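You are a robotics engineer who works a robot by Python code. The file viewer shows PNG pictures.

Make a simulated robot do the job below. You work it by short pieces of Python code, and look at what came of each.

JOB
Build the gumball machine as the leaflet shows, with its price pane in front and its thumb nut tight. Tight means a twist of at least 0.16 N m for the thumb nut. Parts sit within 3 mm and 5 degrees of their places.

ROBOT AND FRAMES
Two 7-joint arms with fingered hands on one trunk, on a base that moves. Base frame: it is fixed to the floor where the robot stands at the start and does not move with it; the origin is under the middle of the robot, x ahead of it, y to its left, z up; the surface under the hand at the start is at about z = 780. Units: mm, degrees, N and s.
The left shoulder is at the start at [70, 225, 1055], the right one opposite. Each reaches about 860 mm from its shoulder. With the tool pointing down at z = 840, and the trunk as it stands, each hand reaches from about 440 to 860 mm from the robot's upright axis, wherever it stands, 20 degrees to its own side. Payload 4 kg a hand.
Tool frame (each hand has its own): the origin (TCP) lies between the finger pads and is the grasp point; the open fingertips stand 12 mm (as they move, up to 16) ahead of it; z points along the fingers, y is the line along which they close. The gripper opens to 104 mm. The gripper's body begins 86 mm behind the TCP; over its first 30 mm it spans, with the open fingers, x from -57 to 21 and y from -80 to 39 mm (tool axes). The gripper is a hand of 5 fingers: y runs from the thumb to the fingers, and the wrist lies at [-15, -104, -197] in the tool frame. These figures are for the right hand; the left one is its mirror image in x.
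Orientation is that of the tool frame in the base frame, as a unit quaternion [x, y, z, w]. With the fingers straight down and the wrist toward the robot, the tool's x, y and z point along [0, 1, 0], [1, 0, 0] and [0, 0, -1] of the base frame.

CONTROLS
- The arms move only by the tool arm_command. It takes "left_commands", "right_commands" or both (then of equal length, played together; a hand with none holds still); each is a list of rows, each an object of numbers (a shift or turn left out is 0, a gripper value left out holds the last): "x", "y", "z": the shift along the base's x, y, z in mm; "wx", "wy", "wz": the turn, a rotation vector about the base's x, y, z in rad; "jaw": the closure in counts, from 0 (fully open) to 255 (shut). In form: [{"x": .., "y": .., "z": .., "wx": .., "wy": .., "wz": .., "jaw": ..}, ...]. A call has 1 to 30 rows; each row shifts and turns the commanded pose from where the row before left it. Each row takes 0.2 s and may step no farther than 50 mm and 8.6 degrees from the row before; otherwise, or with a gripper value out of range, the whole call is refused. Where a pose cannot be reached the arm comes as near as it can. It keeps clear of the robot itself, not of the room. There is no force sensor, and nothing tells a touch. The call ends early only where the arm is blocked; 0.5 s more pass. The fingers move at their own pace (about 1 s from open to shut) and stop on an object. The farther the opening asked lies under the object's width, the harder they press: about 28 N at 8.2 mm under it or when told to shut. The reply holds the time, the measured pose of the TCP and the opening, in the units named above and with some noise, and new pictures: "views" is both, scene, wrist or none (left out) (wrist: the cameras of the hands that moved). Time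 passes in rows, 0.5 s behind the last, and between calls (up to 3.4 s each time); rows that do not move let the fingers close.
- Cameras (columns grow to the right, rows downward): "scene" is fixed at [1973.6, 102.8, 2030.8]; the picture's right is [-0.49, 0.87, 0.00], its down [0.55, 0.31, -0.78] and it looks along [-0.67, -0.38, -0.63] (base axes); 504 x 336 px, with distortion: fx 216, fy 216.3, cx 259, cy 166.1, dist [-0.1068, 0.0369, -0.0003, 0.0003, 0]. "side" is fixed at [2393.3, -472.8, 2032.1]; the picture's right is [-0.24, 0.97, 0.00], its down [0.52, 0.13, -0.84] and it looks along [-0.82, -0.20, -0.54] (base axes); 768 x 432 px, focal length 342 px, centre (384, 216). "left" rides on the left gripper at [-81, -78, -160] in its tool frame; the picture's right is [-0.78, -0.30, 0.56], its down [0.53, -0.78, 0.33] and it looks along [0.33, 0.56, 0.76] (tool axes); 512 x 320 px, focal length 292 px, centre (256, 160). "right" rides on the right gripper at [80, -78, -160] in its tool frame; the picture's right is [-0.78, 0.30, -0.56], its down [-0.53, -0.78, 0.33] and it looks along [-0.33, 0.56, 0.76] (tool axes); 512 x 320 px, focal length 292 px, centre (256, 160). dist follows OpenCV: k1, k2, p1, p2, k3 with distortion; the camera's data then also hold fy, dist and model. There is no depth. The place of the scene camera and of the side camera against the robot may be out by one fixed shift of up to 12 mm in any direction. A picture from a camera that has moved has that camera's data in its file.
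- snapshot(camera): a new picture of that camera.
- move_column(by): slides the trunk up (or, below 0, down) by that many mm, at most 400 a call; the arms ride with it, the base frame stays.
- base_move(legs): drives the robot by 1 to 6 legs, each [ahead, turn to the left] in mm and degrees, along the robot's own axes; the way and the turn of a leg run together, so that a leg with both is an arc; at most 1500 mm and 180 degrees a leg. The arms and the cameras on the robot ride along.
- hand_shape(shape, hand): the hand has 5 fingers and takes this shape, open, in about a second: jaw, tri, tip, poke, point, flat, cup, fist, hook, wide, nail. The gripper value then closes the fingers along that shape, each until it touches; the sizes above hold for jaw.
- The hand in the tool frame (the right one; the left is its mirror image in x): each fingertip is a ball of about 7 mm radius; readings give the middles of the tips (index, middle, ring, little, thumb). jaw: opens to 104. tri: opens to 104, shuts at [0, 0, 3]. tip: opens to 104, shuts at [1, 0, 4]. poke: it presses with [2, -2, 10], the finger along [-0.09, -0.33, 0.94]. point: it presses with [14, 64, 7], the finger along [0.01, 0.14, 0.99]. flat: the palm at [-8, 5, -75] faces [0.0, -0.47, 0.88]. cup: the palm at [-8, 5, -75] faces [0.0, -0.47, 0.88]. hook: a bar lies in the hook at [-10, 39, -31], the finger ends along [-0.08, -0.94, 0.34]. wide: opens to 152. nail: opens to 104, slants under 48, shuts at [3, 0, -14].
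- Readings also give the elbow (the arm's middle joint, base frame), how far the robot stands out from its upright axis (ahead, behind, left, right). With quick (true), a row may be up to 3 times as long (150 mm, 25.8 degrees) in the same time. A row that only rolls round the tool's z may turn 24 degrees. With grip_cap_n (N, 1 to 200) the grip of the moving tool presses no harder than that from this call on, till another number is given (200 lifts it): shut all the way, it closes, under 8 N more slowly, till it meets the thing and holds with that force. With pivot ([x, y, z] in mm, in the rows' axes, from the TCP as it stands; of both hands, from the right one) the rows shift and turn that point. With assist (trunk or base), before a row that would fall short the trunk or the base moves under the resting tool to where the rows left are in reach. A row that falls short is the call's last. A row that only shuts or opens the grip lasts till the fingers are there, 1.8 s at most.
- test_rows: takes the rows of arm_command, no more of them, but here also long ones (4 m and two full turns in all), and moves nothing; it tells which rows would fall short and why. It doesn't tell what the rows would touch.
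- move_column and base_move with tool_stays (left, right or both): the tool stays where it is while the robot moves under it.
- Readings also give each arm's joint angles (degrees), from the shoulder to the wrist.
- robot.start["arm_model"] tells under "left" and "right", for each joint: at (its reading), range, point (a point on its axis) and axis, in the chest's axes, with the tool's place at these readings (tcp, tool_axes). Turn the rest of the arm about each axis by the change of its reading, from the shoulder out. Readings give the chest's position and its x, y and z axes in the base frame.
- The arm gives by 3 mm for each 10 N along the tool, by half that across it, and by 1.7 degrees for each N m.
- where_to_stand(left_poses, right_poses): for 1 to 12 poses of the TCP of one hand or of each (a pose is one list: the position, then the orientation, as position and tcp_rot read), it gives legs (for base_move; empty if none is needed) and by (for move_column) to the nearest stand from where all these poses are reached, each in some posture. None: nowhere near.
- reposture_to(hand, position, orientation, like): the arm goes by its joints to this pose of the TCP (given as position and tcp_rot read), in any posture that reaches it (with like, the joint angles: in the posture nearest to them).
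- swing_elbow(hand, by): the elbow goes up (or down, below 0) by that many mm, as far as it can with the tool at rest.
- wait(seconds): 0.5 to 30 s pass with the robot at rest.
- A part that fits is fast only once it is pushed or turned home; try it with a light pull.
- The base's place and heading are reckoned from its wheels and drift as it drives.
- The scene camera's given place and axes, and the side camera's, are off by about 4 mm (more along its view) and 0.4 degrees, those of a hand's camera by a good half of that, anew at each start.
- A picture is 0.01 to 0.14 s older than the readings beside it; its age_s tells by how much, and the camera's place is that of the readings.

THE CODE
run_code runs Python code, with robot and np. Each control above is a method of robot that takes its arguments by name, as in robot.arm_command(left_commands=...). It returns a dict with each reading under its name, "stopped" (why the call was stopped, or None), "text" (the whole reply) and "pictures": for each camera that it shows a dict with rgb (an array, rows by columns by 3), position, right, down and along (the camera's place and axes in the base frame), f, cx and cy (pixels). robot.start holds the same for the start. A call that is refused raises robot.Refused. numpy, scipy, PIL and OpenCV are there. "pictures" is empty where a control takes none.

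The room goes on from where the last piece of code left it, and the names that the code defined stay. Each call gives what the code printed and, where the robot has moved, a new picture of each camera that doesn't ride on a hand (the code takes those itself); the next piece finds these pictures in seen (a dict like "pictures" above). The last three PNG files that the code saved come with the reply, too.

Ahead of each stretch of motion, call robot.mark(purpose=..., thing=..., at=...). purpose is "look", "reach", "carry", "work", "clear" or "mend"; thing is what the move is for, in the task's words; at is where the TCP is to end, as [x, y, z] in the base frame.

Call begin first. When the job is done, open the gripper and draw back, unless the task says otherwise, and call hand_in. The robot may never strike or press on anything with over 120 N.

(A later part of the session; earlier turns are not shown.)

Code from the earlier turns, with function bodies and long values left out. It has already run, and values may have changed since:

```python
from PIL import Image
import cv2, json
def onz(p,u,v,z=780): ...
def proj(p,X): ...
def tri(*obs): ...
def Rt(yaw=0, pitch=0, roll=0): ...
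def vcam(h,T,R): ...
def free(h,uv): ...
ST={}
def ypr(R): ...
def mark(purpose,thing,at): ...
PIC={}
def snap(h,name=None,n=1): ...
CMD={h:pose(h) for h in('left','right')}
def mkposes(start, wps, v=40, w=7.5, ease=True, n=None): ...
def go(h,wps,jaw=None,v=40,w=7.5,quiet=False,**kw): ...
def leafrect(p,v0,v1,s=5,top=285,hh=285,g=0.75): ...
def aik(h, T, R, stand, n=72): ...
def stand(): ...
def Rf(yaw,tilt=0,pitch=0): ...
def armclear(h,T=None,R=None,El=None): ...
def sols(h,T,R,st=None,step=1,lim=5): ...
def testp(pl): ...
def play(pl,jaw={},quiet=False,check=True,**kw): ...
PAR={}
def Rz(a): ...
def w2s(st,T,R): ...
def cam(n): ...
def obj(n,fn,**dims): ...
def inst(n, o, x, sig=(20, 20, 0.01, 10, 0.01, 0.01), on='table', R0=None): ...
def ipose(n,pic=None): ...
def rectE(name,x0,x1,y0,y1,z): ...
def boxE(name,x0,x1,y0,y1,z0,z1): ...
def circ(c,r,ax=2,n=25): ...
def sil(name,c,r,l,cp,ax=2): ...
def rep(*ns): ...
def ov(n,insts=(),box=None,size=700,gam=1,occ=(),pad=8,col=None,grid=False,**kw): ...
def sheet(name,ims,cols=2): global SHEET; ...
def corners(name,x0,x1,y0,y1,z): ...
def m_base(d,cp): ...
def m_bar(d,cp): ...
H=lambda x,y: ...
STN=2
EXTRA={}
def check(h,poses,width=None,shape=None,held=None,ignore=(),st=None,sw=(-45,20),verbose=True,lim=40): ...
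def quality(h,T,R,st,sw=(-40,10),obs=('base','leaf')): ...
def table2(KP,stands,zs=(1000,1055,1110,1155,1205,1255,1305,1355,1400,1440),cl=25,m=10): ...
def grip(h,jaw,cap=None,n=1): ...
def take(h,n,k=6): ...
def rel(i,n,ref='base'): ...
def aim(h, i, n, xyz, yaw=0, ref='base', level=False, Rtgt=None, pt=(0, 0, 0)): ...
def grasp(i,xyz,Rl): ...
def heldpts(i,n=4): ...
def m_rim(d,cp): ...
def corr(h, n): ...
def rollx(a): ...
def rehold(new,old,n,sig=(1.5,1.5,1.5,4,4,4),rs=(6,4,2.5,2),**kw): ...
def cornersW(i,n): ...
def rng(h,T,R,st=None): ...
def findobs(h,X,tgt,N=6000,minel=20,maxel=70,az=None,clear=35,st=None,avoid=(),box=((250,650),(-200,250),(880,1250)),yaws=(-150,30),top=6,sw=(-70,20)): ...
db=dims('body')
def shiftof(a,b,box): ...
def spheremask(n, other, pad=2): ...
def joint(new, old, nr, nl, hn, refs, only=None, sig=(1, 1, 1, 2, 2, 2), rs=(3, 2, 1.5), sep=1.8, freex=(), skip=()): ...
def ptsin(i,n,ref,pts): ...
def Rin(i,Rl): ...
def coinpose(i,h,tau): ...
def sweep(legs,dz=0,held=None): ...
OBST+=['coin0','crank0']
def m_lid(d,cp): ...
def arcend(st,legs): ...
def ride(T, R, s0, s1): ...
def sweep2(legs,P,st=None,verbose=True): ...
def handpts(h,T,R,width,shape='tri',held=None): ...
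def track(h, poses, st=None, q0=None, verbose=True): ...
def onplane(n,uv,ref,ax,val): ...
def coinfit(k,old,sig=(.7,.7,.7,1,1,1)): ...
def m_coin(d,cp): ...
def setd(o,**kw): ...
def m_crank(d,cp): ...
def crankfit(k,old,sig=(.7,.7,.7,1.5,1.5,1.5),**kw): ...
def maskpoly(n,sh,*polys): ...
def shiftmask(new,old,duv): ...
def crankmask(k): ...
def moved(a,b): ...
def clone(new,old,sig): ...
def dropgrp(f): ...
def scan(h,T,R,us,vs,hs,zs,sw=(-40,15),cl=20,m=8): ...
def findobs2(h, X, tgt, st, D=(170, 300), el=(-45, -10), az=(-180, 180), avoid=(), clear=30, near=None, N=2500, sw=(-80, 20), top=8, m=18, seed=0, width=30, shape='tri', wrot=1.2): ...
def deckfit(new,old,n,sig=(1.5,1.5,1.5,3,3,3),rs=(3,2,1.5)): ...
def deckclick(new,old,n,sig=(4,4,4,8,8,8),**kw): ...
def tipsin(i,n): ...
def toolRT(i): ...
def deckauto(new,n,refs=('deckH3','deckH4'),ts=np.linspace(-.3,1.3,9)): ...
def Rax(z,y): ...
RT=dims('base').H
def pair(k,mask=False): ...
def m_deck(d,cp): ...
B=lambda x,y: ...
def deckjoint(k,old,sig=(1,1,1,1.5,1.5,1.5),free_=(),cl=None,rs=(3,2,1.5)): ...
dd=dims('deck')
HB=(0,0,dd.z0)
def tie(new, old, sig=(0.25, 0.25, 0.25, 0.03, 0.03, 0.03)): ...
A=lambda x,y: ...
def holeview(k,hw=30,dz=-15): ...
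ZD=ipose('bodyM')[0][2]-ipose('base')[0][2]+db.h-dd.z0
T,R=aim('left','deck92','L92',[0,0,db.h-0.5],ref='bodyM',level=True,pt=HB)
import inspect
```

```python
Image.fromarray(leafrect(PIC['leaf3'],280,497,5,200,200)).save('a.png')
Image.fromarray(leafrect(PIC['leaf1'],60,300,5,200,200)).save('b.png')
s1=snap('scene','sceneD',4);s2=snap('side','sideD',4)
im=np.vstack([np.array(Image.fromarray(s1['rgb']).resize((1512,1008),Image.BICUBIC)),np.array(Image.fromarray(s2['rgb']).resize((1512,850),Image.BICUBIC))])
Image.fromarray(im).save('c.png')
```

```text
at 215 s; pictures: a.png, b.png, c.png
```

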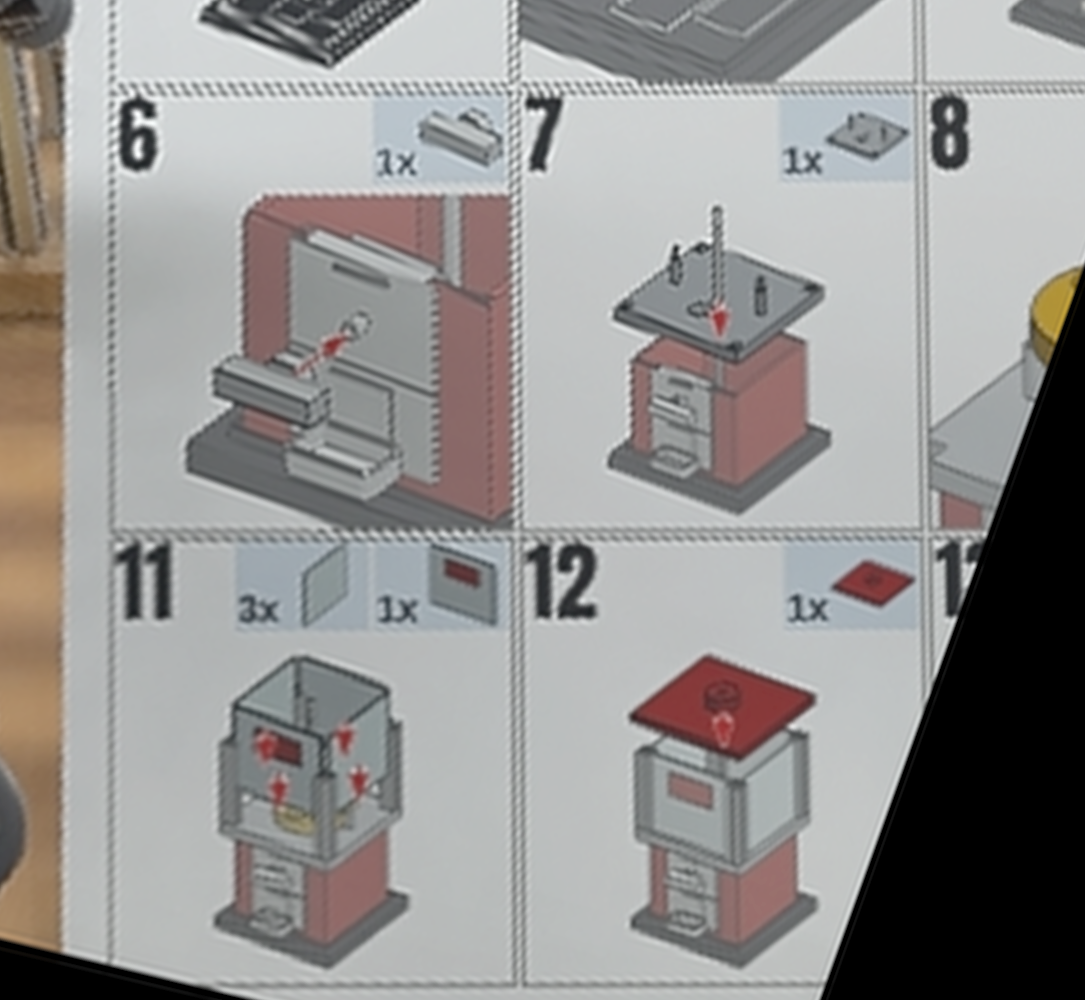

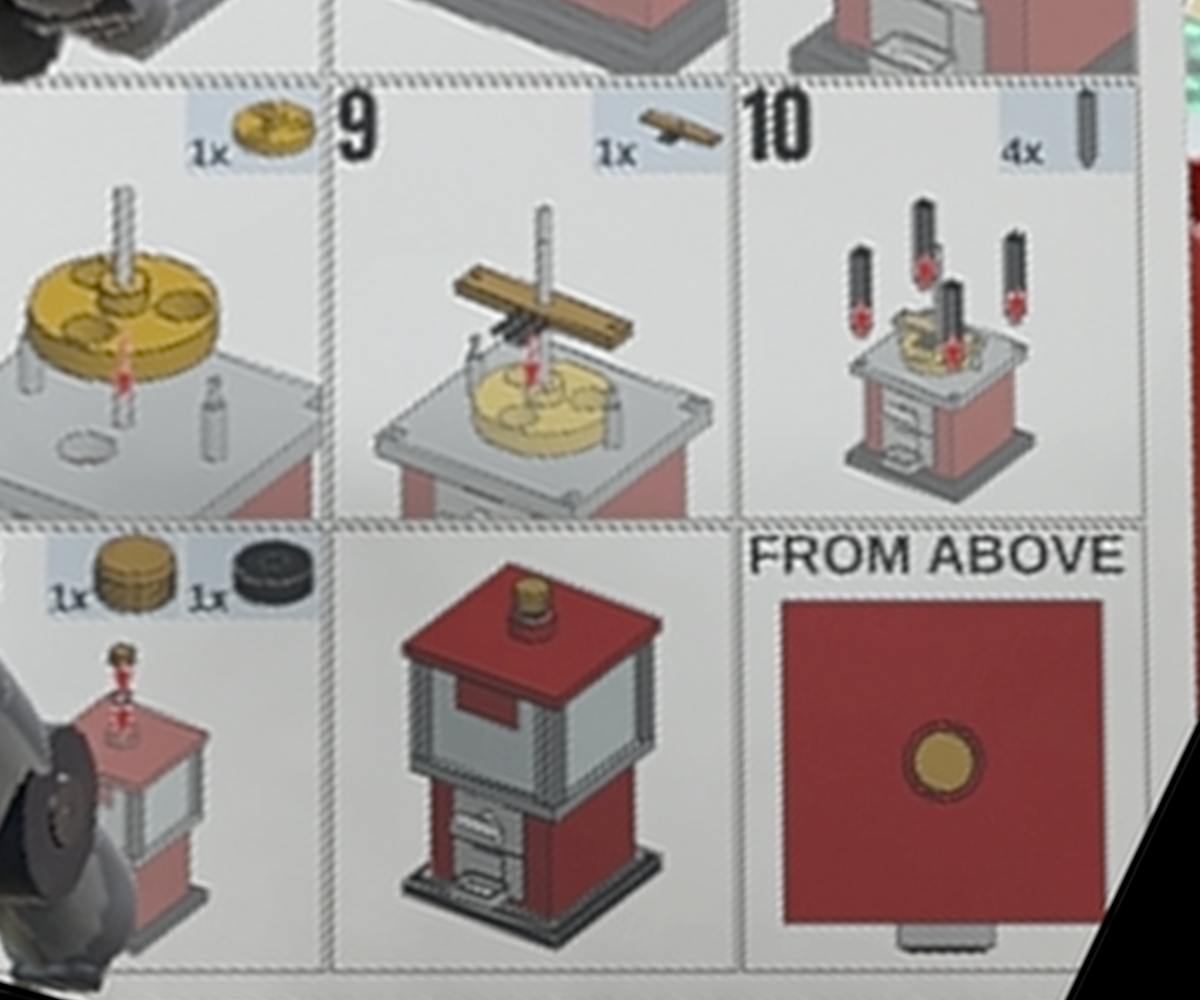

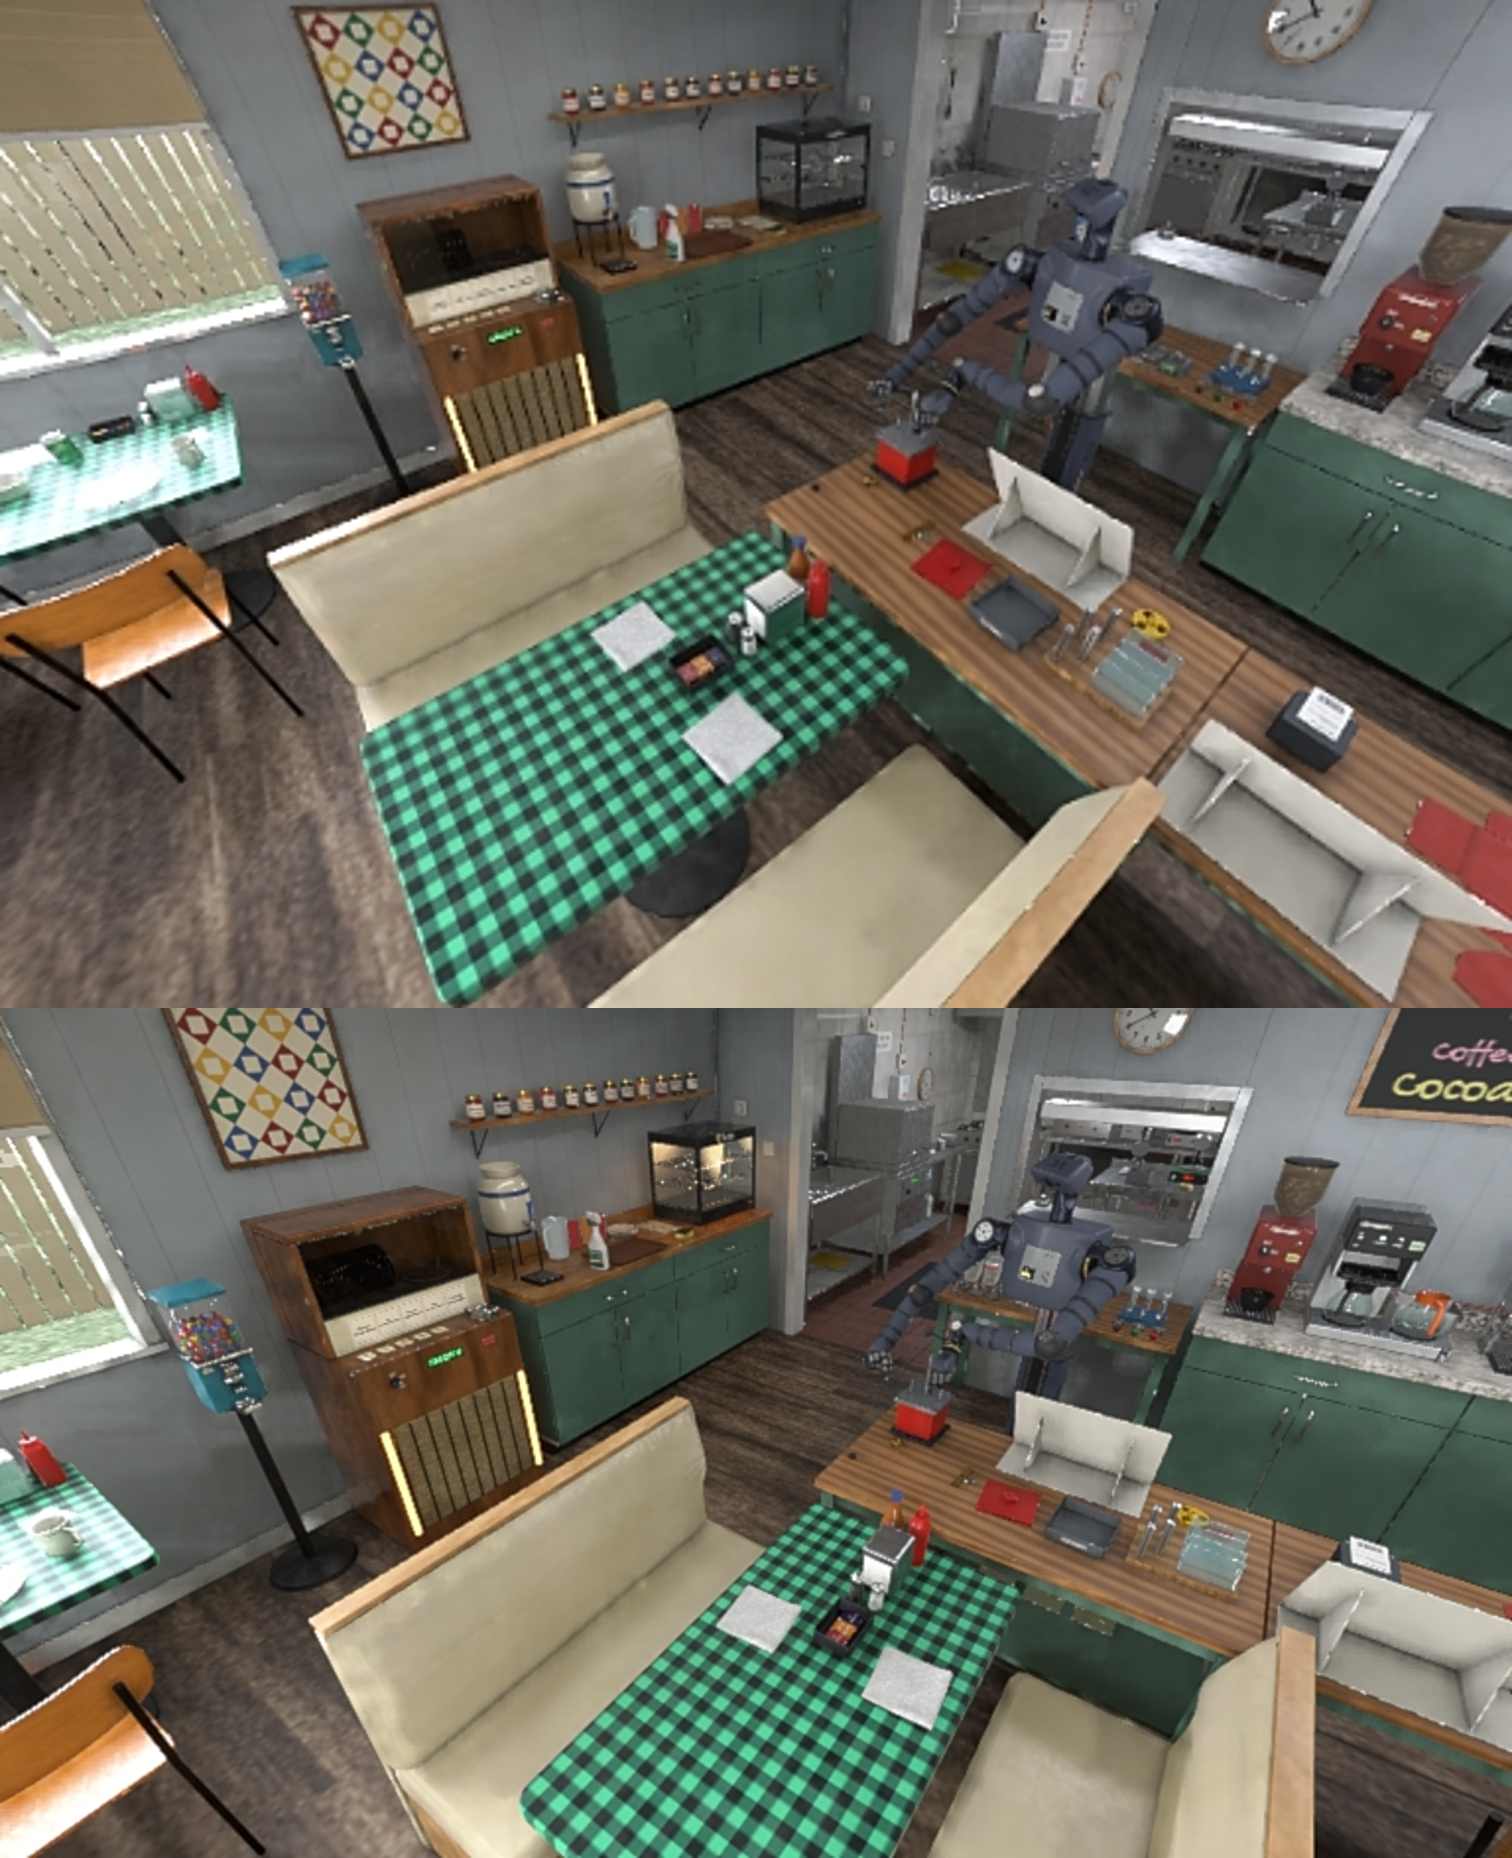

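```python
def whosees(X,maxd=900):
    out=[]
    for n,p in PIC.items():
        if 'hand' not in p: continue
        try: c=cam(n)
        except Exception: c=p
        d=np.array(X,float)-c['position']
        if d@c['along']<30: continue
        uv=proj(c,X)
        if 0<uv[0]<511 and 0<uv[1]<319 and np.linalg.norm(d)<maxd: out.append((int(np.linalg.norm(d)),n,uv.round().astype(int).tolist(),int(free(p['hand'],uv))))
    return sorted(out)
print('wheel',whosees([428,600,795],1200));print('posts',whosees([660,520,830],1200));print('panes',whosees([660,660,830],1200))
sheet('a.png',[ov('L93',[],box=(0,0,512,320),size=1024),ov('R93',[],box=(0,0,512,320),size=1024)],cols=1)
X=np.array([428,600,795.])
ims=[]
for s in(s1,s2):
    uv=proj(s,X+[120,0,0]);b=[int(uv[0]-35),int(uv[1]-35),int(uv[0]+35),int(uv[1]+35)];ims.append(np.array(Image.fromarray(s['rgb']).crop(b).resize((770,770),Image.BICUBIC)))
Image.fromarray(np.hstack(ims)).save('b.png')
```

```text
wheel [(412, 'leaf3', [233, 272], 0), (467, 'leaf2', [162, 293], 14), (1087, 'R45', [277, 295], 9)]
posts [(544, 'left0', [215, 187], 1), (549, 'leaf3', [275, 146], 17), (580, 'leaf2', [222, 168], 0), (632, 'L46', [241, 217], 1), (632, 'L47', [241, 217], 1), (632, 'L49', [241, 217], 1), (642, 'L58', [248, 203], 13), (642, 'L59', [248, 202], 13), (658, 'leaf1', [176, 206], 0), (716, 'R8', [381, 12], 12), (784, 'R25', [337, 40], 40), (785, 'R26', [337, 42], 41), (793, 'R24', [313, 42], 42), (793, 'R27', [320, 41], 41), (802, 'R6', [401, 13], 12), (844, 'L1', [144, 239], 0), (913, 'R16', [363, 16], 15), (915, 'R17', [367, 16], 16), (928, 'R18', [345, 24], 24), (931, 'L93', [18, 288], 0), (936, 'L92', [23, 288], 0), (955, 'L91', [55, 290], 0), (962, 'R21', [2, 138], 3), (973, 'L90', [79, 298], 0), (974, 'L87', [76, 296], 0),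 (977, 'L89', [81, 297], 0), (978, 'L88', [79, 296], 0), (981, 'R31', [285, 38], 37), (982, 'R30', [285, 41], 41), (985, 'L86', [86, 298], 0), (986, 'R29', [272, 42], 42), (988, 'L85', [90, 298], 0), (994, 'R32', [267, 41], 41), (997, 'L84', [96, 292], 0), (1051, 'R28', [201, 51], 51)]
panes [(592, 'leaf3', [212, 173], 4), (642, 'leaf2', [163, 191], 0), (644, 'left0', [165, 198], 0), (698, 'L46', [192, 250], 0), (698, 'L47', [193, 250], 0), (698, 'L49', [193, 250], 0), (705, 'L58', [200, 234], 0), (705, 'L59', [200, 234], 0), (732, 'leaf1', [121, 228], 0), (912, 'R25', [344, 16], 15), (912, 'R26', [345, 17], 17), (919, 'R24', [323, 18], 18), (920, 'R27', [330, 17], 17), (948, 'L1', [111, 261], 0), (1054, 'R18', [351, 1], 0), (1078, 'L91', [28, 311], 0), (1094, 'L87', [48, 316], 0), (1094, 'L90', [52, 318], 0), (1098, 'L89', [54, 317], 0), (1099, 'L88', [52, 316], 0), (1104, 'L86', [59, 318], 0), (1107, 'L85', [62, 318], 0), (1112, 'R31', [288, 21], 21), (1114, 'R30', [287, 25], 25), (1115, 'L84', [69, 311], 0), (1117, 'R29', [275, 26], 25), (1125, 'R32', [271, 25], 24), (1175, 'R28', [211, 35], 34)]
at 215 s; pictures: a.png, b.png
```

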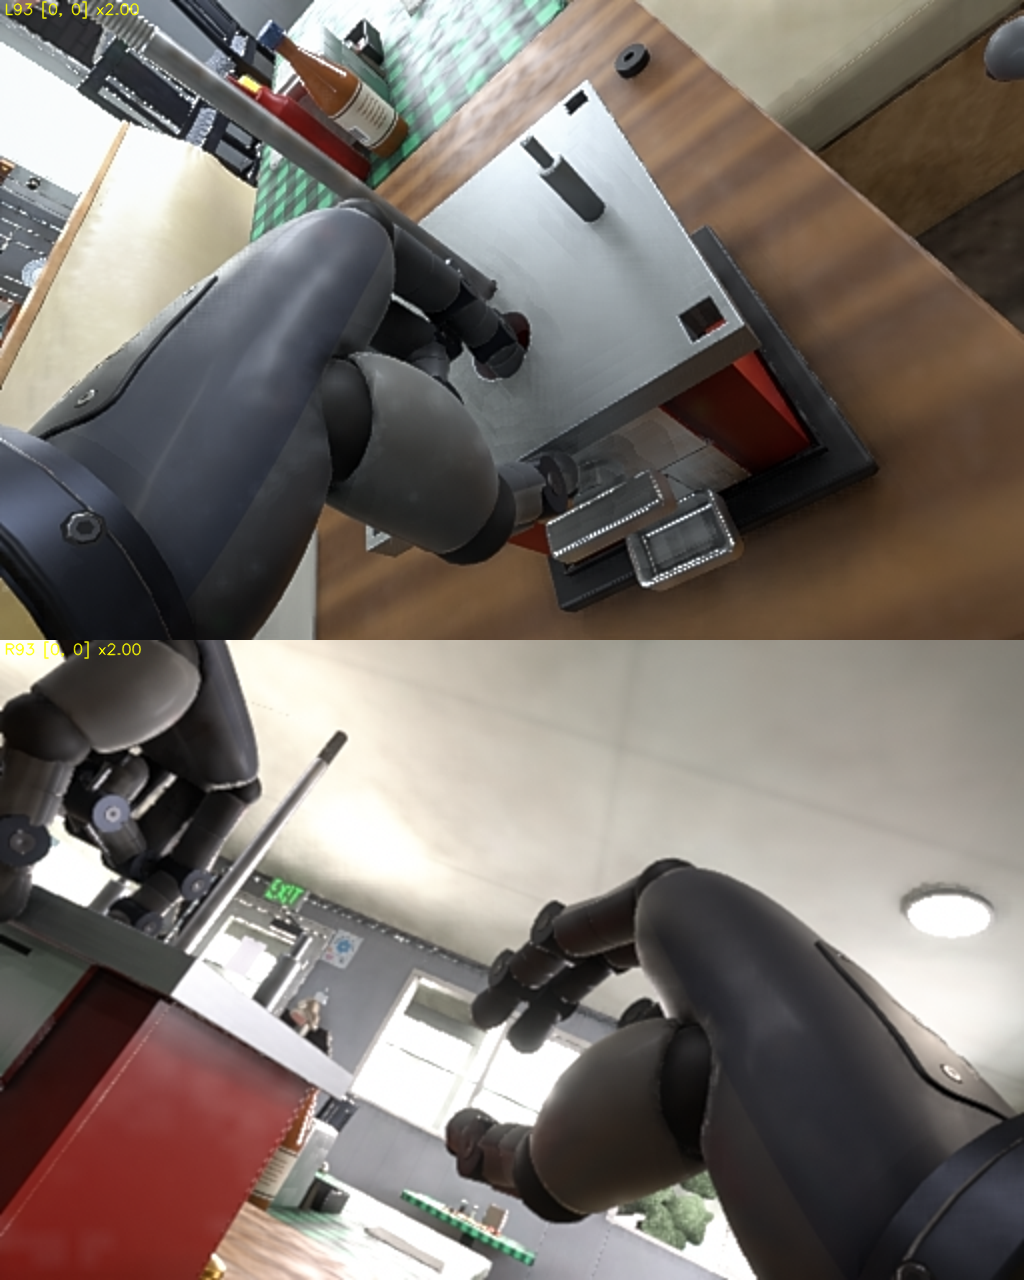

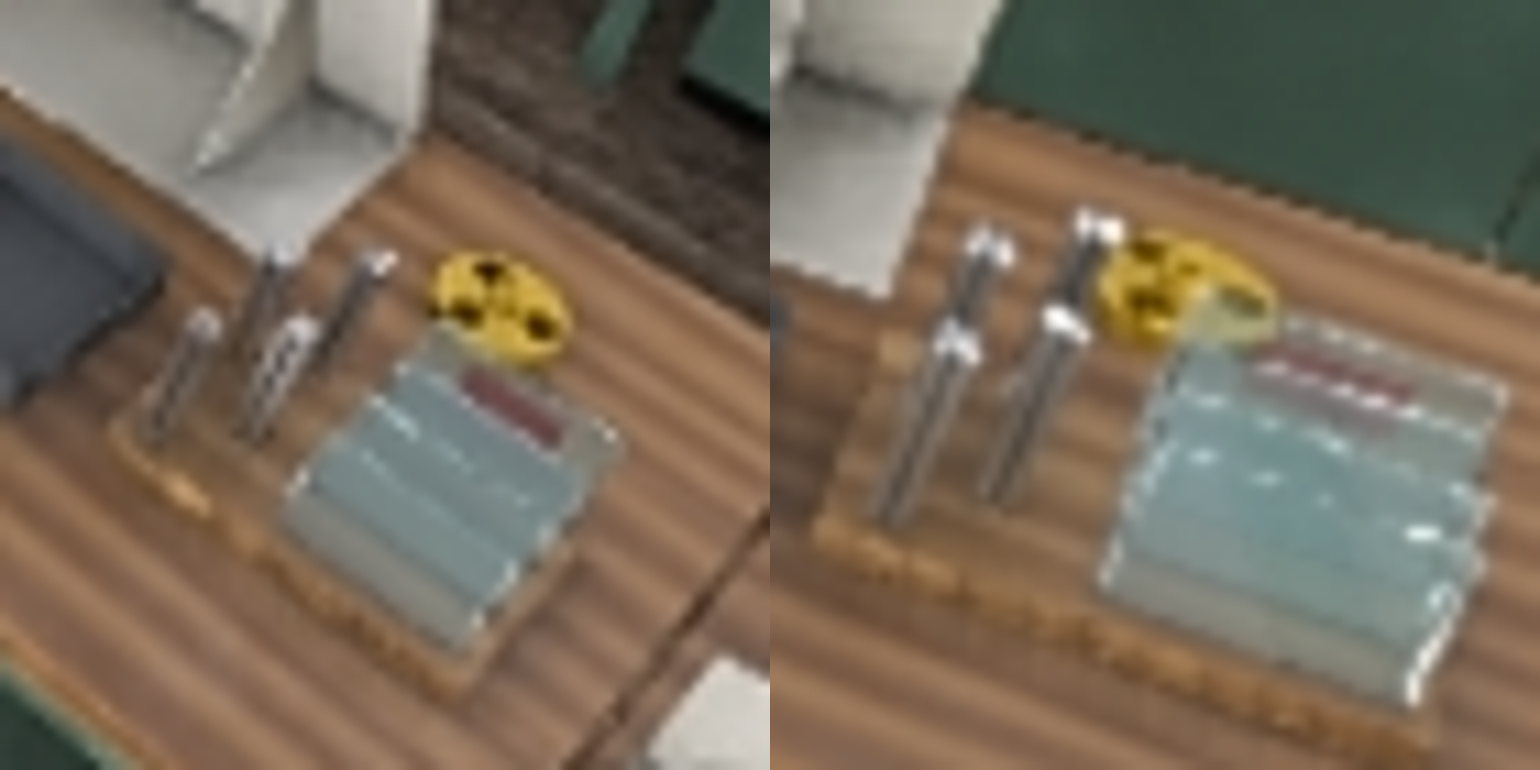

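```python
X=np.array([428,600,795.])
def cropuv(s,x,y,k=0):
    uv=proj(s,X+[120,0,0]);b=[int(uv[0]-35),int(uv[1]-35)];return b[0]+(x-770*k+.5)/11-.5,b[1]+(y+.5)/11-.5
print('scene holes',[onz(s1,*cropuv(s1,*p),z=795).round() for p in[(490,270),(462,312),(540,325),(503,303)]])
print('side holes',[onz(s2,*cropuv(s2,*p,1),z=795).round() for p in[(1150,252),(1145,298),(1240,297),(1187,282)]])
for nm,a,b in[('postNR',(278,257),(990,243)),('postNL',(378,262),(1100,225)),('postFR',(205,322),(955,345)),('postFL',(298,328),(1063,322)),('pane near L top',(622,437),(1503,388)),('pane near R top',(445,325),(1207,285)),('far L bot',(467,652),(1412,705)),('far R bot',(283,527),(1102,585))]:
    print(nm,tri((s1,*cropuv(s1,*a)),(s2,*cropuv(s2,*b,1))))
# check fixed cameras against the machine
inst('deckM','deck',[0,0,ZD,0,0,0],(.5,.5,.3,.5,.2,.2),on='base');print(ipose('deckM')[0],ipose('base')[0])
ims=[]
for s in(s1,s2):
    T,R=ipose('deckM');P=np.array([(a*75.4,b*75.4,21.4) for a in(-1,1) for b in(-1,1)])@R.T+T;uv=proj(s,P);c=uv.mean(0);b=[int(c[0]-25),int(c[1]-25),int(c[0]+25),int(c[1]+25)]
    im=np.array(Image.fromarray(s['rgb']).crop(b).resize((600,600),Image.BICUBIC))
    for q in (uv-b[:2]+.5)*12-.5: cv2.circle(im,(int(q[0]),int(q[1])),4,(0,255,0),-1)
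    ims.append(im)
Image.fromarray(np.hstack(ims)).save('a.png')
sheet('b.png',[ov('leaf3',[],box=(150,100,350,300),size=800),ov('left0',[],box=(120,120,280,280),size=800)],cols=2)
```

```text
scene holes [array([392., 590., 795.]), array([444., 596., 795.]), array([412., 638., 795.]), array([414., 611., 795.])]
side holes [array([422., 578., 795.]), array([465., 581., 795.]), array([436., 620., 795.]), array([438., 597., 795.])]
postNR (array([575.85, 505.69, 867.61]), [0.0, 0.0])
postNL (array([517.41, 548.69, 859.73]), [1.1, 1.1])
postFR (array([657.6 , 504.79, 860.61]), [1.8, 1.8])
postFL (array([613.36, 545.26, 861.72]), [0.5, 0.5])
pane near L top (array([508.33, 725.24, 838.84]), [0.8, 0.8])
pane near R top (array([511.17, 601.29, 840.99]), [2.3, 2.3])
far L bot (array([648.78, 730.37, 746.  ]), [0.1, 0.1])
far R bot (array([662.86, 601.57, 756.95]), [3.0, 3.0])
[ 454.63 -221.81  896.81] [ 454.63 -221.81  780.13]
at 215 s; pictures: a.png, b.png
```

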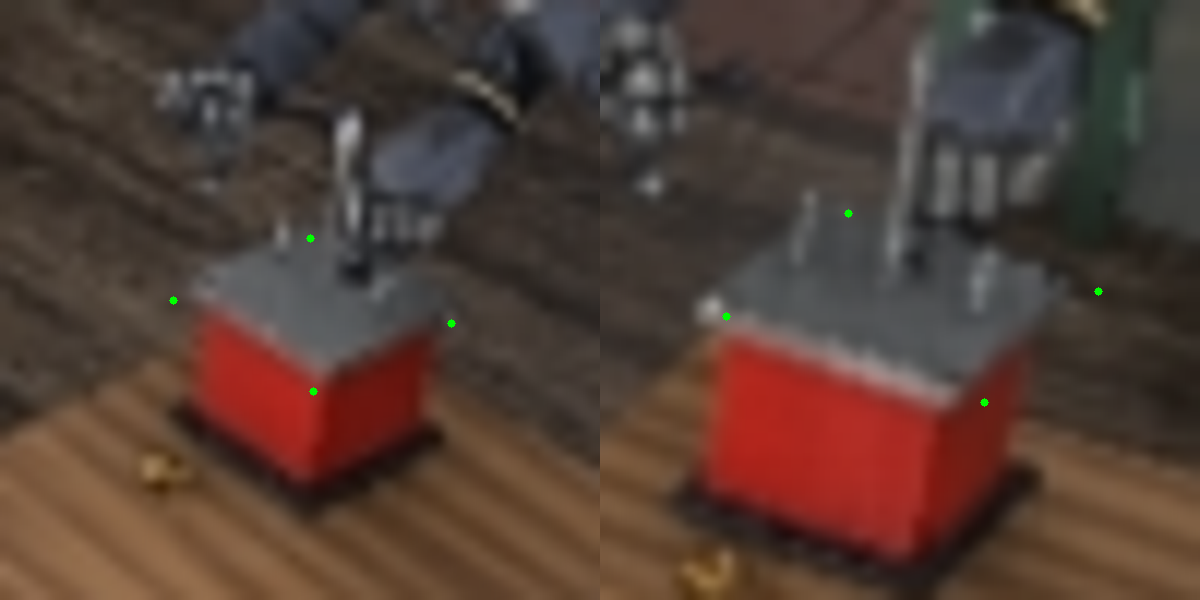

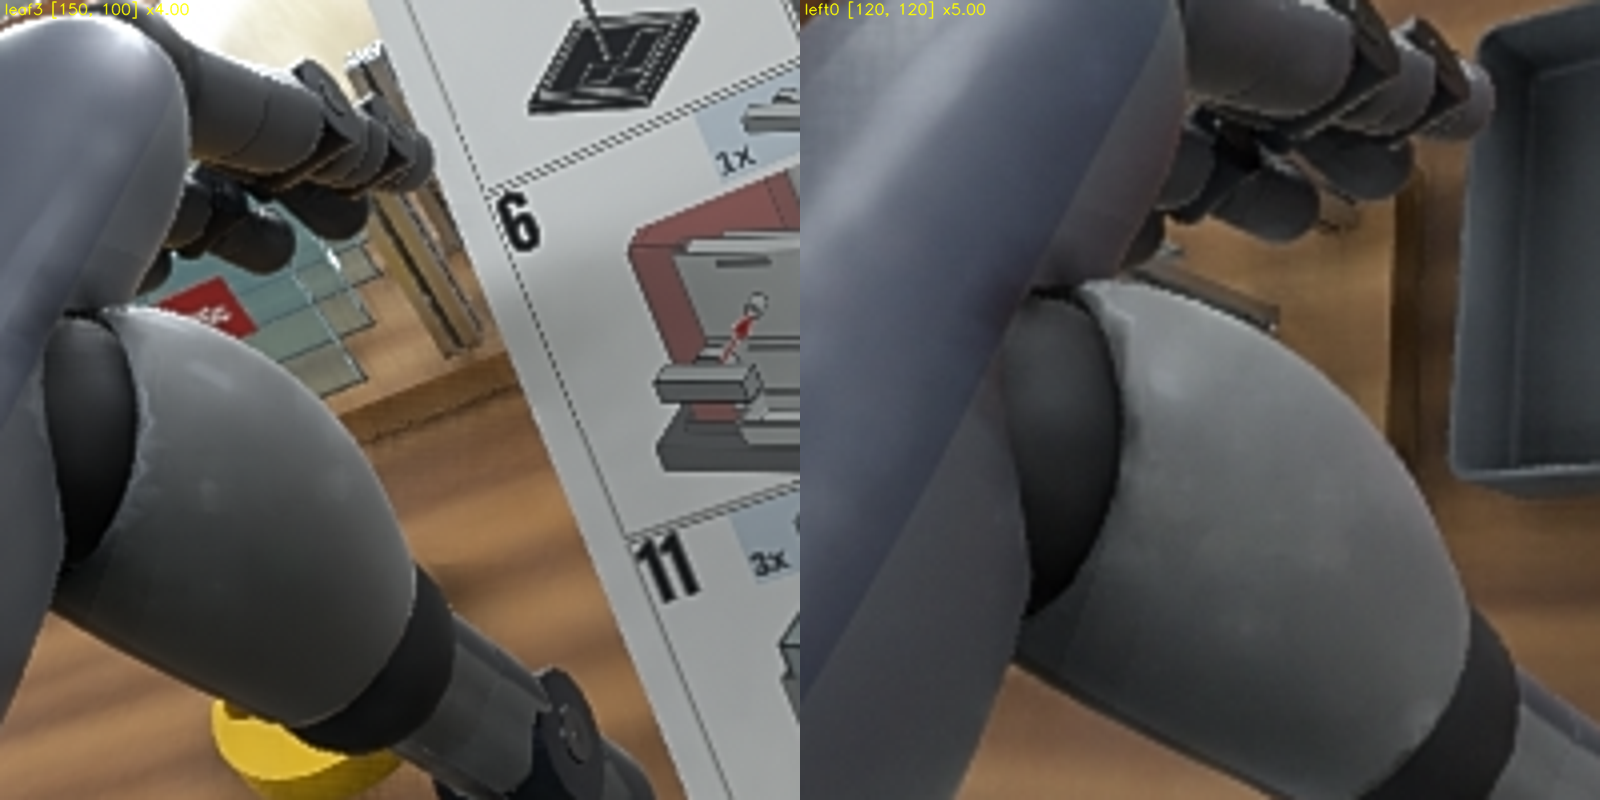

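```python
if 'deckM' not in OBST: OBST.append('deckM')
def m_wheel(d,cp):
    e={'top':circ((0,0,d.h),d.r,n=61),'bot':circ((0,0,0),d.r,n=61),**sil('side',(0,0,0),d.r,d.h,cp),'hub':circ((0,0,d.h+d.hh),d.hr),'foot':circ((0,0,d.h),d.hr),**sil('hs',(0,0,d.h),d.hr,d.hh,cp),'bore':circ((0,0,d.h+d.hh),d.br,n=13),'ubore':circ((0,0,0),d.br,n=13)}
    p={'hubc':(0,0,d.h+d.hh),'ubore':(0,0,0)}
    for k,a in(('F',180),('L',60),('R',-60)):
        c=Rz(a)@[d.px,0,0];e['p'+k]=circ(c+[0,0,d.h],d.pr);e['u'+k]=circ(c,d.pr);p['p'+k]=tuple(c+[0,0,d.h]);p['u'+k]=tuple(c)
    return dict(e=e,b=[(0,0,d.r,(0,d.h)),(0,0,d.hr,(d.h-1,d.h+d.hh))],p=p)
obj('wheel',m_wheel,r=(45,3),h=(18,3),hr=(12,2),hh=(9,3),br=(4.5,.5),px=(29.15,1),pr=(12.5,1.5))
# fixed cameras, corrected on the machine
def fx(s,uv): return (uv[0]-(1.0 if s is s1 else -2.3),uv[1]-(-1.2 if s is s1 else -.4))
for s,k,ps in((s1,0,[(490,270),(462,312),(540,325)]),(s2,1,[(1150,252),(1145,298),(1240,297)])):
    print(np.mean([onz(s,*fx(s,cropuv(s,*p,k)),z=796) for p in ps],0).round())
inst('wheel0','wheel',[430,602,0,157,0,0],(12,12,.01,8,.01,.01));print(ipose('wheel0'))
DT_=ZD+dd.h
for tilt in(15,20,25):
  for pit in(0,10):
    Rl=Rf(-90,-tilt,pit);Gp=np.array([14.6,0,18-3])
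    T,R=grasp('wheel0',Gp,Rl);print(tilt,pit,'z',Rl[:,2].round(2),'pick',T.round(),rng('left',T,R));check('left',[(T,R),(T+[0,0,60],R)],width=36,shape='tip')
    Tb,Rb=ipose('base')
    P=[w2s(STN,Tb+Rb@(Gp+[0,0,z]),Rb@Rl) for z in(DT_,DT_+80,RT+10)]
    for p in P: print('    ',p[0].round(),rng('left',*p))
    check('left',P,width=25,shape='tip',ignore=())
```

```text
[435. 609. 796.]
[439. 604. 796.]
(array([430.  , 602.  , 780.13]), array([[-0.92, -0.39,  0.  ],
       [ 0.39, -0.92,  0.  ],
       [ 0.  ,  0.  ,  1.  ]]))
15 0 z [-0.26 -0.   -0.97] pick [422. 607. 795.] sw -124..55 best 53 at -49 q=[-11, 30, 40, 64, 16, -40, 46]
check 2 {'hand-table': (4, 0, 16), 'hand-leaf': (3, 0, 14)}
     [ 466. -223.  933.] sw -104..30 best 28 at -7 q=[67, 5, -90, 47, 113, -53, -47]
     [ 466. -223. 1013.] sw -102..32 best 32 at -5 q=[75, 10, -90, 59, 112, -56, -36]
     [ 466. -223. 1098.] sw -101..33 best 35 at -3 q=[83, 12, -88, 65, 114, -61, -29]
check 3 {'hand-base': (10, 0, 16), 'hand-bodyM': (38, 0, 11), 'hand-deckM': (4, 0, 16)}
15 10 z [-0.26 -0.17 -0.95] pick [422. 607. 795.] sw -124..55 best 50 at -42 q=[-15, 29, 34, 67, -1, -31, 66]
check 2 {'hand-table': (0, 0, 11), 'hand-leaf': (-1, 0, 14)}
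     [ 466. -223.  933.] sw -109..17 best 32 at -4 q=[66, 10, -92, 50, 126, -47, -59]
     [ 466. -223. 1013.] sw -108..19 best 37 at -3 q=[73, 15, -91, 62, 123, -48, -47]
     [ 466. -223. 1098.] sw -99..27 best 40 at -2 q=[82, 17, -90, 69, 123, -51, -38]
check 3 {'hand-base': (8, 0, 6), 'hand-bodyM': (37, 0, 11), 'hand-deckM': (1, 0, 11)}
20 0 z [-0.34 -0.   -0.94] pick [422. 607. 795.] sw -129..50 best 53 at -47 q=[-13, 30, 40, 63, 23, -35, 44]
check 2 {'hand-table': (4, 0, 16), 'hand-leaf': (18, 0, 14)}
     [ 466. -223.  933.] sw -112..30 best 24 at -7 q=[67, 2, -90, 39, 119, -59, -51]
     [ 466. -223. 1013.] sw -102..32 best 30 at -5 q=[74, 8, -89, 52, 118, -60, -40]
     [ 466. -223. 1098.] sw -101..33 best 33 at -4 q=[82, 10, -88, 59, 120, -64, -32]
check 3 {'hand-base': (10, 0, 16), 'hand-bodyM': (38, 0, 11), 'hand-deckM': (4, 0, 16)}
20 10 z [-0.34 -0.16 -0.93] pick [422. 607. 795.] sw -122..42 best 49 at -40 q=[-17, 29, 34, 66, 4, -26, 66]
check 2 {'hand-table': (0, 0, 11), 'hand-leaf': (13, 0, 14)}
     [ 466. -223.  933.] sw -117..17 best 29 at -4 q=[66, 6, -92, 42, 132, -54, -62]
     [ 466. -223. 1013.] sw -108..19 best 35 at -10 q=[70, 12, -84, 56, 121, -57, -48]
     [ 466. -223. 1098.] sw -107..20 best 38 at -9 q=[77, 15, -83, 64, 121, -59, -38]
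check 3 {'hand-base': (10, 0, 11), 'hand-bodyM': (37, 0, 11), 'hand-deckM': (1, 0, 11)}
25 0 z [-0.42 -0.   -0.91] pick [422. 607. 795.] sw -127..59 best 51 at -45 q=[-14, 30, 41, 62, 31, -30, 41]
check 2 {'hand-table': (4, 0, 16), 'hand-leaf': (33, 0, 14)}
     [ 466. -223.  933.] sw -120..22 best 19 at -7 q=[67, -4, -89, 26, 124, -66, -56]
     [ 466. -223. 1013.] sw -103..24 best 27 at -5 q=[74, 5, -89, 45, 123, -65, -43]
     [ 466. -223. 1098.] sw -101..25 best 31 at -4 q=[82, 8, -88, 53, 124, -68, -34]
check 3 {'hand-base': (10, 1, 16), 'hand-bodyM': (35, 0, 20), 'hand-deckM': (4, 0, 16)}
25 10 z [-0.42 -0.16 -0.89] pick [422. 607. 795.] sw -127..59 best 49 at -45 q=[-16, 26, 40, 65, 15, -20, 52]
check 2 {'hand-table': (0, 0, 11), 'hand-leaf': (27, 0, 14)}
     [ 466. -223.  933.] sw -125..17 best 23 at -5 q=[65, 1, -91, 30, 136, -62, -66]
     [ 466. -223. 1013.] sw -108..18 best 32 at -11 q=[70, 9, -84, 49, 126, -62, -51]
     [ 466. -223. 1098.] sw -107..20 best 35 at -9 q=[77, 13, -83, 58, 126, -64, -41]
check 3 {'hand-base': (10, 1, 11), 'hand-bodyM': (37, 0, 11), 'hand-deckM': (1, 0, 11)}
at 215 s; pictures: none, as the robot has not moved
```

```python
PAR['p_wheel0']['x'][:2]=[437,606];PAR['p_wheel0']['m'][:2]=[437,606]
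EXTRA['rack']=[(np.zeros(3),np.eye(3),(545,740,470,745,780,905))]
RlW=Rf(-90,-20,0);GpW=np.array([14.6,0,15.])
Tg,Rg=grasp('wheel0',GpW,RlW);print(Tg,ypr(Rg))
T0,R0=CMD['left'];print(T0,ypr(R0),ST['left_fingertips'],ST['left_gripper_width'])
p1=mkposes((T0,R0),[(T0+[-1,0,22],R0)],v=11,ease=False)
wp=[(T0+[-25,3,70],Rt(0,10,0)),(np.array([365,-90,1060.]),Rt(8,10,0)),(np.array([385,130,1105.]),Rf(25,-5,8)),(np.array([370,400,1100.]),Rf(50,-14,4)),(np.array([385,590,1010.]),Rf(63,-20,0)),(Tg+[-14,18,85],Rg)]
p2=mkposes(p1[-1],wp,v=46,w=7.5)
P=p1+p2;print(len(P));check('left',P[2:],width=45,shape='tip',sw=(-60,20));print(testp({'left':P}))
tr=track('left',P[::3])
c=vcam('left',*P[-1]);print([ (proj(c,X).round(),free('left',proj(c,X))) for X in np.array([(437,606,800),(437+45,606,800),(437,561,800),(392,606,800),(600,500,880),(700,550,880),(580,720,880)],float)])
```

```text
[428.76 611.07 795.13] [ 66.44  -0.   -20.  ]
[ 394.34 -221.87  911.66] [-2.47  9.47  1.53] [[0.0, 20.6, 2.9], [9.3, -2.1, -58.5], [24.8, -4.1, -65.5], [38.1, -5.2, -71.2], [-0.1, -20.1, 3.5]] 24.4
28
check 26 {'hand-base': (8, 0, 18), 'hand-bodyM': (36, 0, 11), 'hand-coinM': (22, 0, 11), 'hand-crankM': (33, 0, 11), 'hand-deckM': (6, 0, 11), 'NOIK': [9, 10, 11, 12, 13, 14, 15, 16]}
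TEST: left hand would fall short: row 12, 13, 14, 15, 16, 17, 18, 19, 20, 21, 22, 23 (row 12: joint 4 at its end (1 is at the shoulder); short by 9.0 mm and 1.0 degrees; another posture of the arm reaches the last pose; with assist the robot looks for a place from which the rows are in reach)
left fingertips at the last pose, as now bent (base frame): [[634.0, 443.0, 878.0], [596.0, 448.0, 934.0], [583.0, 459.0, 936.0], [573.0, 468.0, 936.0], [604.0, 414.0, 879.0]]
False
[ 53  -1 -95  85   9 -95 102] 20 step 0 [ 317   95 1144] [ 394 -222  919]
[  56   -1  -95   90   11 -100  103] 14 step 5 [ 326   93 1158] [ 382 -221  953]
[  93    1 -116  114   49 -100  138] 14 step 37 [ 386   94 1349] [ 365 -142 1041]
[ 100   21 -118  135   51 -104  146] 9 step 21 [ 395  206 1386] [ 371  -16 1083]
[ 108   49 -126  148   44 -100  141] -3 step 28 [ 341  363 1402] [ 385  115 1105]
[ 125   92 -144  152   29  -93  116] -8 step 43 [ 157  504 1329] [ 379  247 1104]
[ 115  126 -121  144   33  -79   89] 0 step 33 [ -18  493 1258] [ 370  380 1101]
[ 108  132 -115  123   40  -59   81] 15 step 20 [ -56  483 1271] [ 375  508 1070]
[ 116  127 -129   98   41  -43   80] 18 step 25 [ -23  489 1248] [390 604 985]
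[ 153  140 -140   77   31  -43   57] 6 step 36 [  28  425 1118] [415 629 880]
[(array([320., 246.]), array(37.2, dtype=float32)), (array([355., 210.]), array(87.6, dtype=float32)), (array([364., 288.]), array(32., dtype=float32)), (array([283., 285.]), array(0., dtype=float32)), (array([668., 131.]), array(0., dtype=float32)), (array([637.,  -1.]), array(0., dtype=float32)), (array([327.,  25.]), array(24., dtype=float32))]
at 215 s; pictures: scene, side
```

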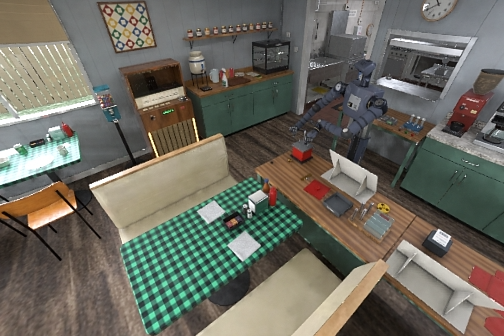

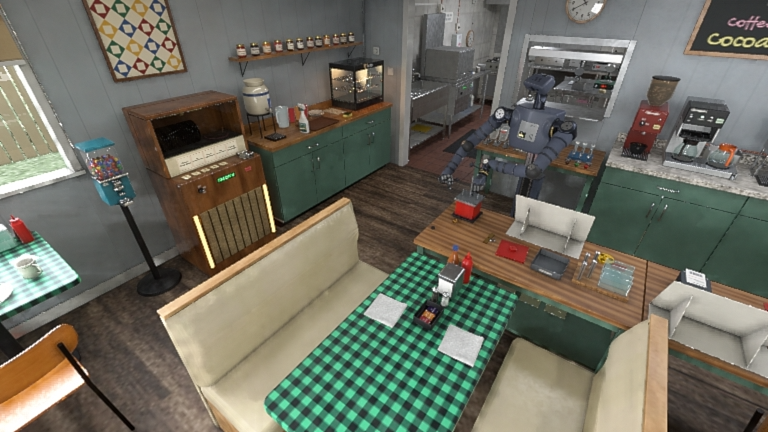

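```python
wp=[(T0+[-25,3,70],Rt(0,10,0)),(np.array([400,-120,1050.]),Rt(0,18,0)),(np.array([520,60,1120.]),Rt(5,32,0)),(np.array([570,280,1125.]),Rf(22,-5,32)),(np.array([520,510,1070.]),Rf(42,-12,20)),(np.array([450,610,970.]),Rf(60,-18,6)),(Tg+[-6,14,80],Rg)]
p2=mkposes(p1[-1],wp,v=46,w=7.5)
P=p1+p2;print(len(P));check('left',P[2:],width=45,shape='tip',sw=(-60,20));print(testp({'left':P}))
tr=track('left',P[::2])
XS=np.array([(437,606,800),(600,500,880),(700,550,880),(700,500,800),(580,720,880),(700,720,880)],float)
for k in range(16,len(P)):
    c=vcam('left',*P[k]);print(k,P[k][0].round(),[ (*proj(c,X).round().astype(int).tolist(),int(free('left',proj(c,X)))) for X in XS])
```

```text
29
check 27 {'hand-base': (8, 0, 18), 'hand-bodyM': (36, 0, 11), 'hand-coinM': (22, 0, 11), 'hand-crankM': (33, 0, 11), 'hand-deckM': (6, 0, 11), 'hand-leaf': (2, 20, 11)}
True
[ 53  -1 -95  85   9 -95 102] 20 step 0 [ 317   95 1144] [ 394 -222  919]
[ 55  -1 -95  87  10 -97 102] 18 step 2 [ 322   95 1152] [ 393 -222  934]
[  61   -1  -96   98   15 -107  107] 7 step 11 [ 341   91 1182] [ 370 -213  995]
[  91    4 -118  115   38 -100  134] 14 step 29 [ 389  108 1340] [ 393 -139 1041]
[  99   15 -124  125   34 -100  135] 14 step 11 [ 396  172 1384] [ 433  -66 1079]
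[ 106   27 -130  128   27  -95  132] 15 step 12 [ 385  245 1413] [ 487    1 1109]
[ 106   44 -133  130   14  -92  125] 14 step 17 [ 356  338 1397] [ 528   82 1121]
[ 105   61 -131  128    8  -84  118] 15 step 17 [ 301  418 1374] [ 554  169 1124]
[ 107   76 -131  125    5  -74  113] 15 step 14 [ 237  469 1358] [ 569  259 1125]
[-18  91  -3 121   7 -64 107] 22 step 128 [ 169  500 1342] [ 564  350 1119]
[ -6 109 -33 115   6 -50 134] 28 step 29 [ 171  485 1438] [ 544  437 1098]
[ -2 111 -46 106   4 -39 146] 25 step 13 [ 162  485 1447] [ 517  518 1066]
[  3 107 -59  97   4 -29 155] 16 step 12 [ 152  495 1425] [ 476  583 1016]
[ 16  98 -75  86   5 -23 159] 12 step 16 [ 146  505 1371] [439 618 941]
[-32  89 -31  76   1 -19 168] 4 step 48 [ 155  504 1320] [423 625 875]
16 [ 569.  259. 1125.] [(175, 489, 0), (236, 340, 0), (235, 282, 0), (280, 304, 0), (148, 347, 0), (179, 288, 22)]
17 [ 569.  305. 1124.] [(192, 472, 0), (257, 328, 0), (254, 269, 0), (299, 293, 0), (163, 330, 0), (194, 272, 2)]
18 [ 564.  350. 1119.] [(207, 450, 0), (277, 313, 0), (272, 251, 2), (318, 278, 13), (176, 309, 11), (207, 252, 0)]
19 [ 555.  394. 1110.] [(223, 429, 0), (299, 297, 0), (291, 234, 28), (338, 263, 39), (190, 288, 17), (221, 232, 0)]
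20 [ 544.  437. 1098.] [(239, 410, 0), (324, 281, 17), (313, 215, 55), (360, 247, 65), (205, 267, 0), (236, 211, 0)]
21 [ 531.  478. 1083.] [(256, 391, 0), (351, 265, 47), (337, 197, 86), (385, 232, 88), (220, 246, 0), (253, 190, 24)]
22 [ 517.  518. 1066.] [(270, 371, 0), (382, 250, 70), (365, 177, 112), (412, 216, 99), (235, 222, 0), (270, 166, 20)]
23 [ 498.  553. 1043.] [(281, 345, 0), (414, 233, 87), (397, 154, 115), (441, 199, 70), (250, 193, 21), (290, 136, 31)]
24 [ 476.  583. 1016.] [(292, 322, 0), (452, 216, 59), (434, 130, 77), (475, 183, 37), (267, 163, 17), (312, 105, 59)]
25 [456. 605. 982.] [(302, 299, 0), (499, 198, 13), (481, 102, 31), (515, 165, 0), (285, 129, 27), (338, 69, 69)]
26 [439. 618. 941.] [(307, 278, 7), (549, 177, 0), (531, 69, 0), (556, 146, 0), (299, 92, 58), (362, 28, 28)]
27 [427. 624. 897.] [(309, 259, 21), (616, 150, 0), (592, 25, 0), (604, 122, 0), (311, 49, 49), (387, -19, 0)]
28 [423. 625. 875.] [(309, 248, 28), (659, 132, 0), (630, -2, 0), (631, 108, 0), (317, 24, 23), (401, -48, 0)]
at 215 s; pictures: scene, side
```

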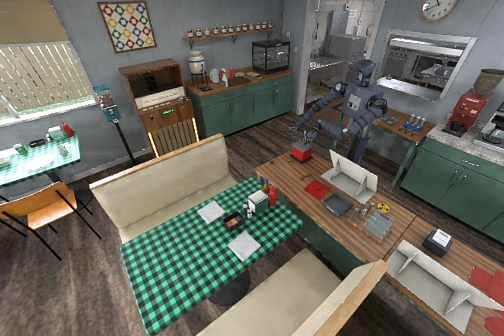

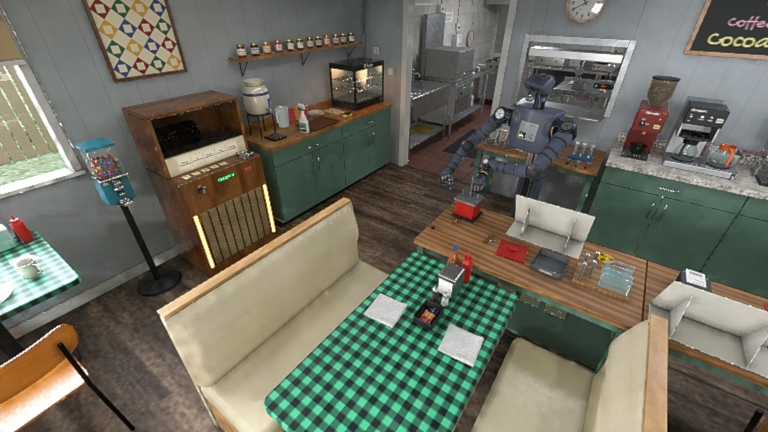

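```python
wp=[(T0+[-25,3,70],Rt(0,10,0)),(np.array([400,-120,1050.]),Rt(0,18,0)),(np.array([520,60,1125.]),Rt(5,32,0)),(np.array([570,280,1130.]),Rf(22,-5,32)),(np.array([550,510,1095.]),Rf(42,-12,20)),(np.array([495,600,1020.]),Rf(53,-16,11))]
p2=mkposes(p1[-1],wp,v=46,w=7.5);p3=mkposes(p2[-1],[(np.array([445,622,940.]),Rf(62,-19,4)),(Tg+[-6,14,80],Rg),(Tg,Rg)])
P=p1+p2;r_=check('left',(P+p3)[5:-2],width=40,shape='tip',sw=(-60,20),ignore=('bodyM','coinM','crankM'));print(testp({'left':P+p3}))
assert r_.get('hand-leaf',(99,))[0]>20
mark('clear','deck',T0+[-25,3,70])
grip('left',155)
play({'left':P[:6]},quiet=True)
mark('reach','wheel',Tg)
play({'left':P[6:]},{'left':168})
take('left','L94');take('right','R94')
sheet('a.png',[ov('L94',['wheel0'],box=(0,0,512,320),size=1536)],cols=1)
sheet('b.png',[ov('R94',['deckM'],box=(0,60,260,320),size=900,occ=['bodyM'])],cols=1)
```

```text
check 27 {'hand-leaf': (37, 18, 12)}
True
left w 41.7 [[1.2, 27.9, 4.2], [8.3, -4.4, -47.1], [24.8, -6.3, -58.1], [35.8, -9.2, -62.9], [0.1, -29.0, 3.4]] t 216.5 None {}
EXTRA {"left joints allow a turn about the tool's z of": [280.0, 0.0]}
EXTRA {"left joints allow a turn about the tool's z of": [120.0, -140.0]}
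left at [ 495.8  600.8 1023.5] ypr [ 52.9  11.4 -15.9] err [0.8 0.8 3.5] [ 0.4 -0.2 -0.1] w 35.7 q [65, 102, -100, 91, 26, -30, 113] elb [  98  513 1360] {'cam': 679, 'wrist': 714, 'fore': 706, 'leaf': 140} n 20 t 223.7
at 224 s; pictures: scene, side, a.png, b.png
```

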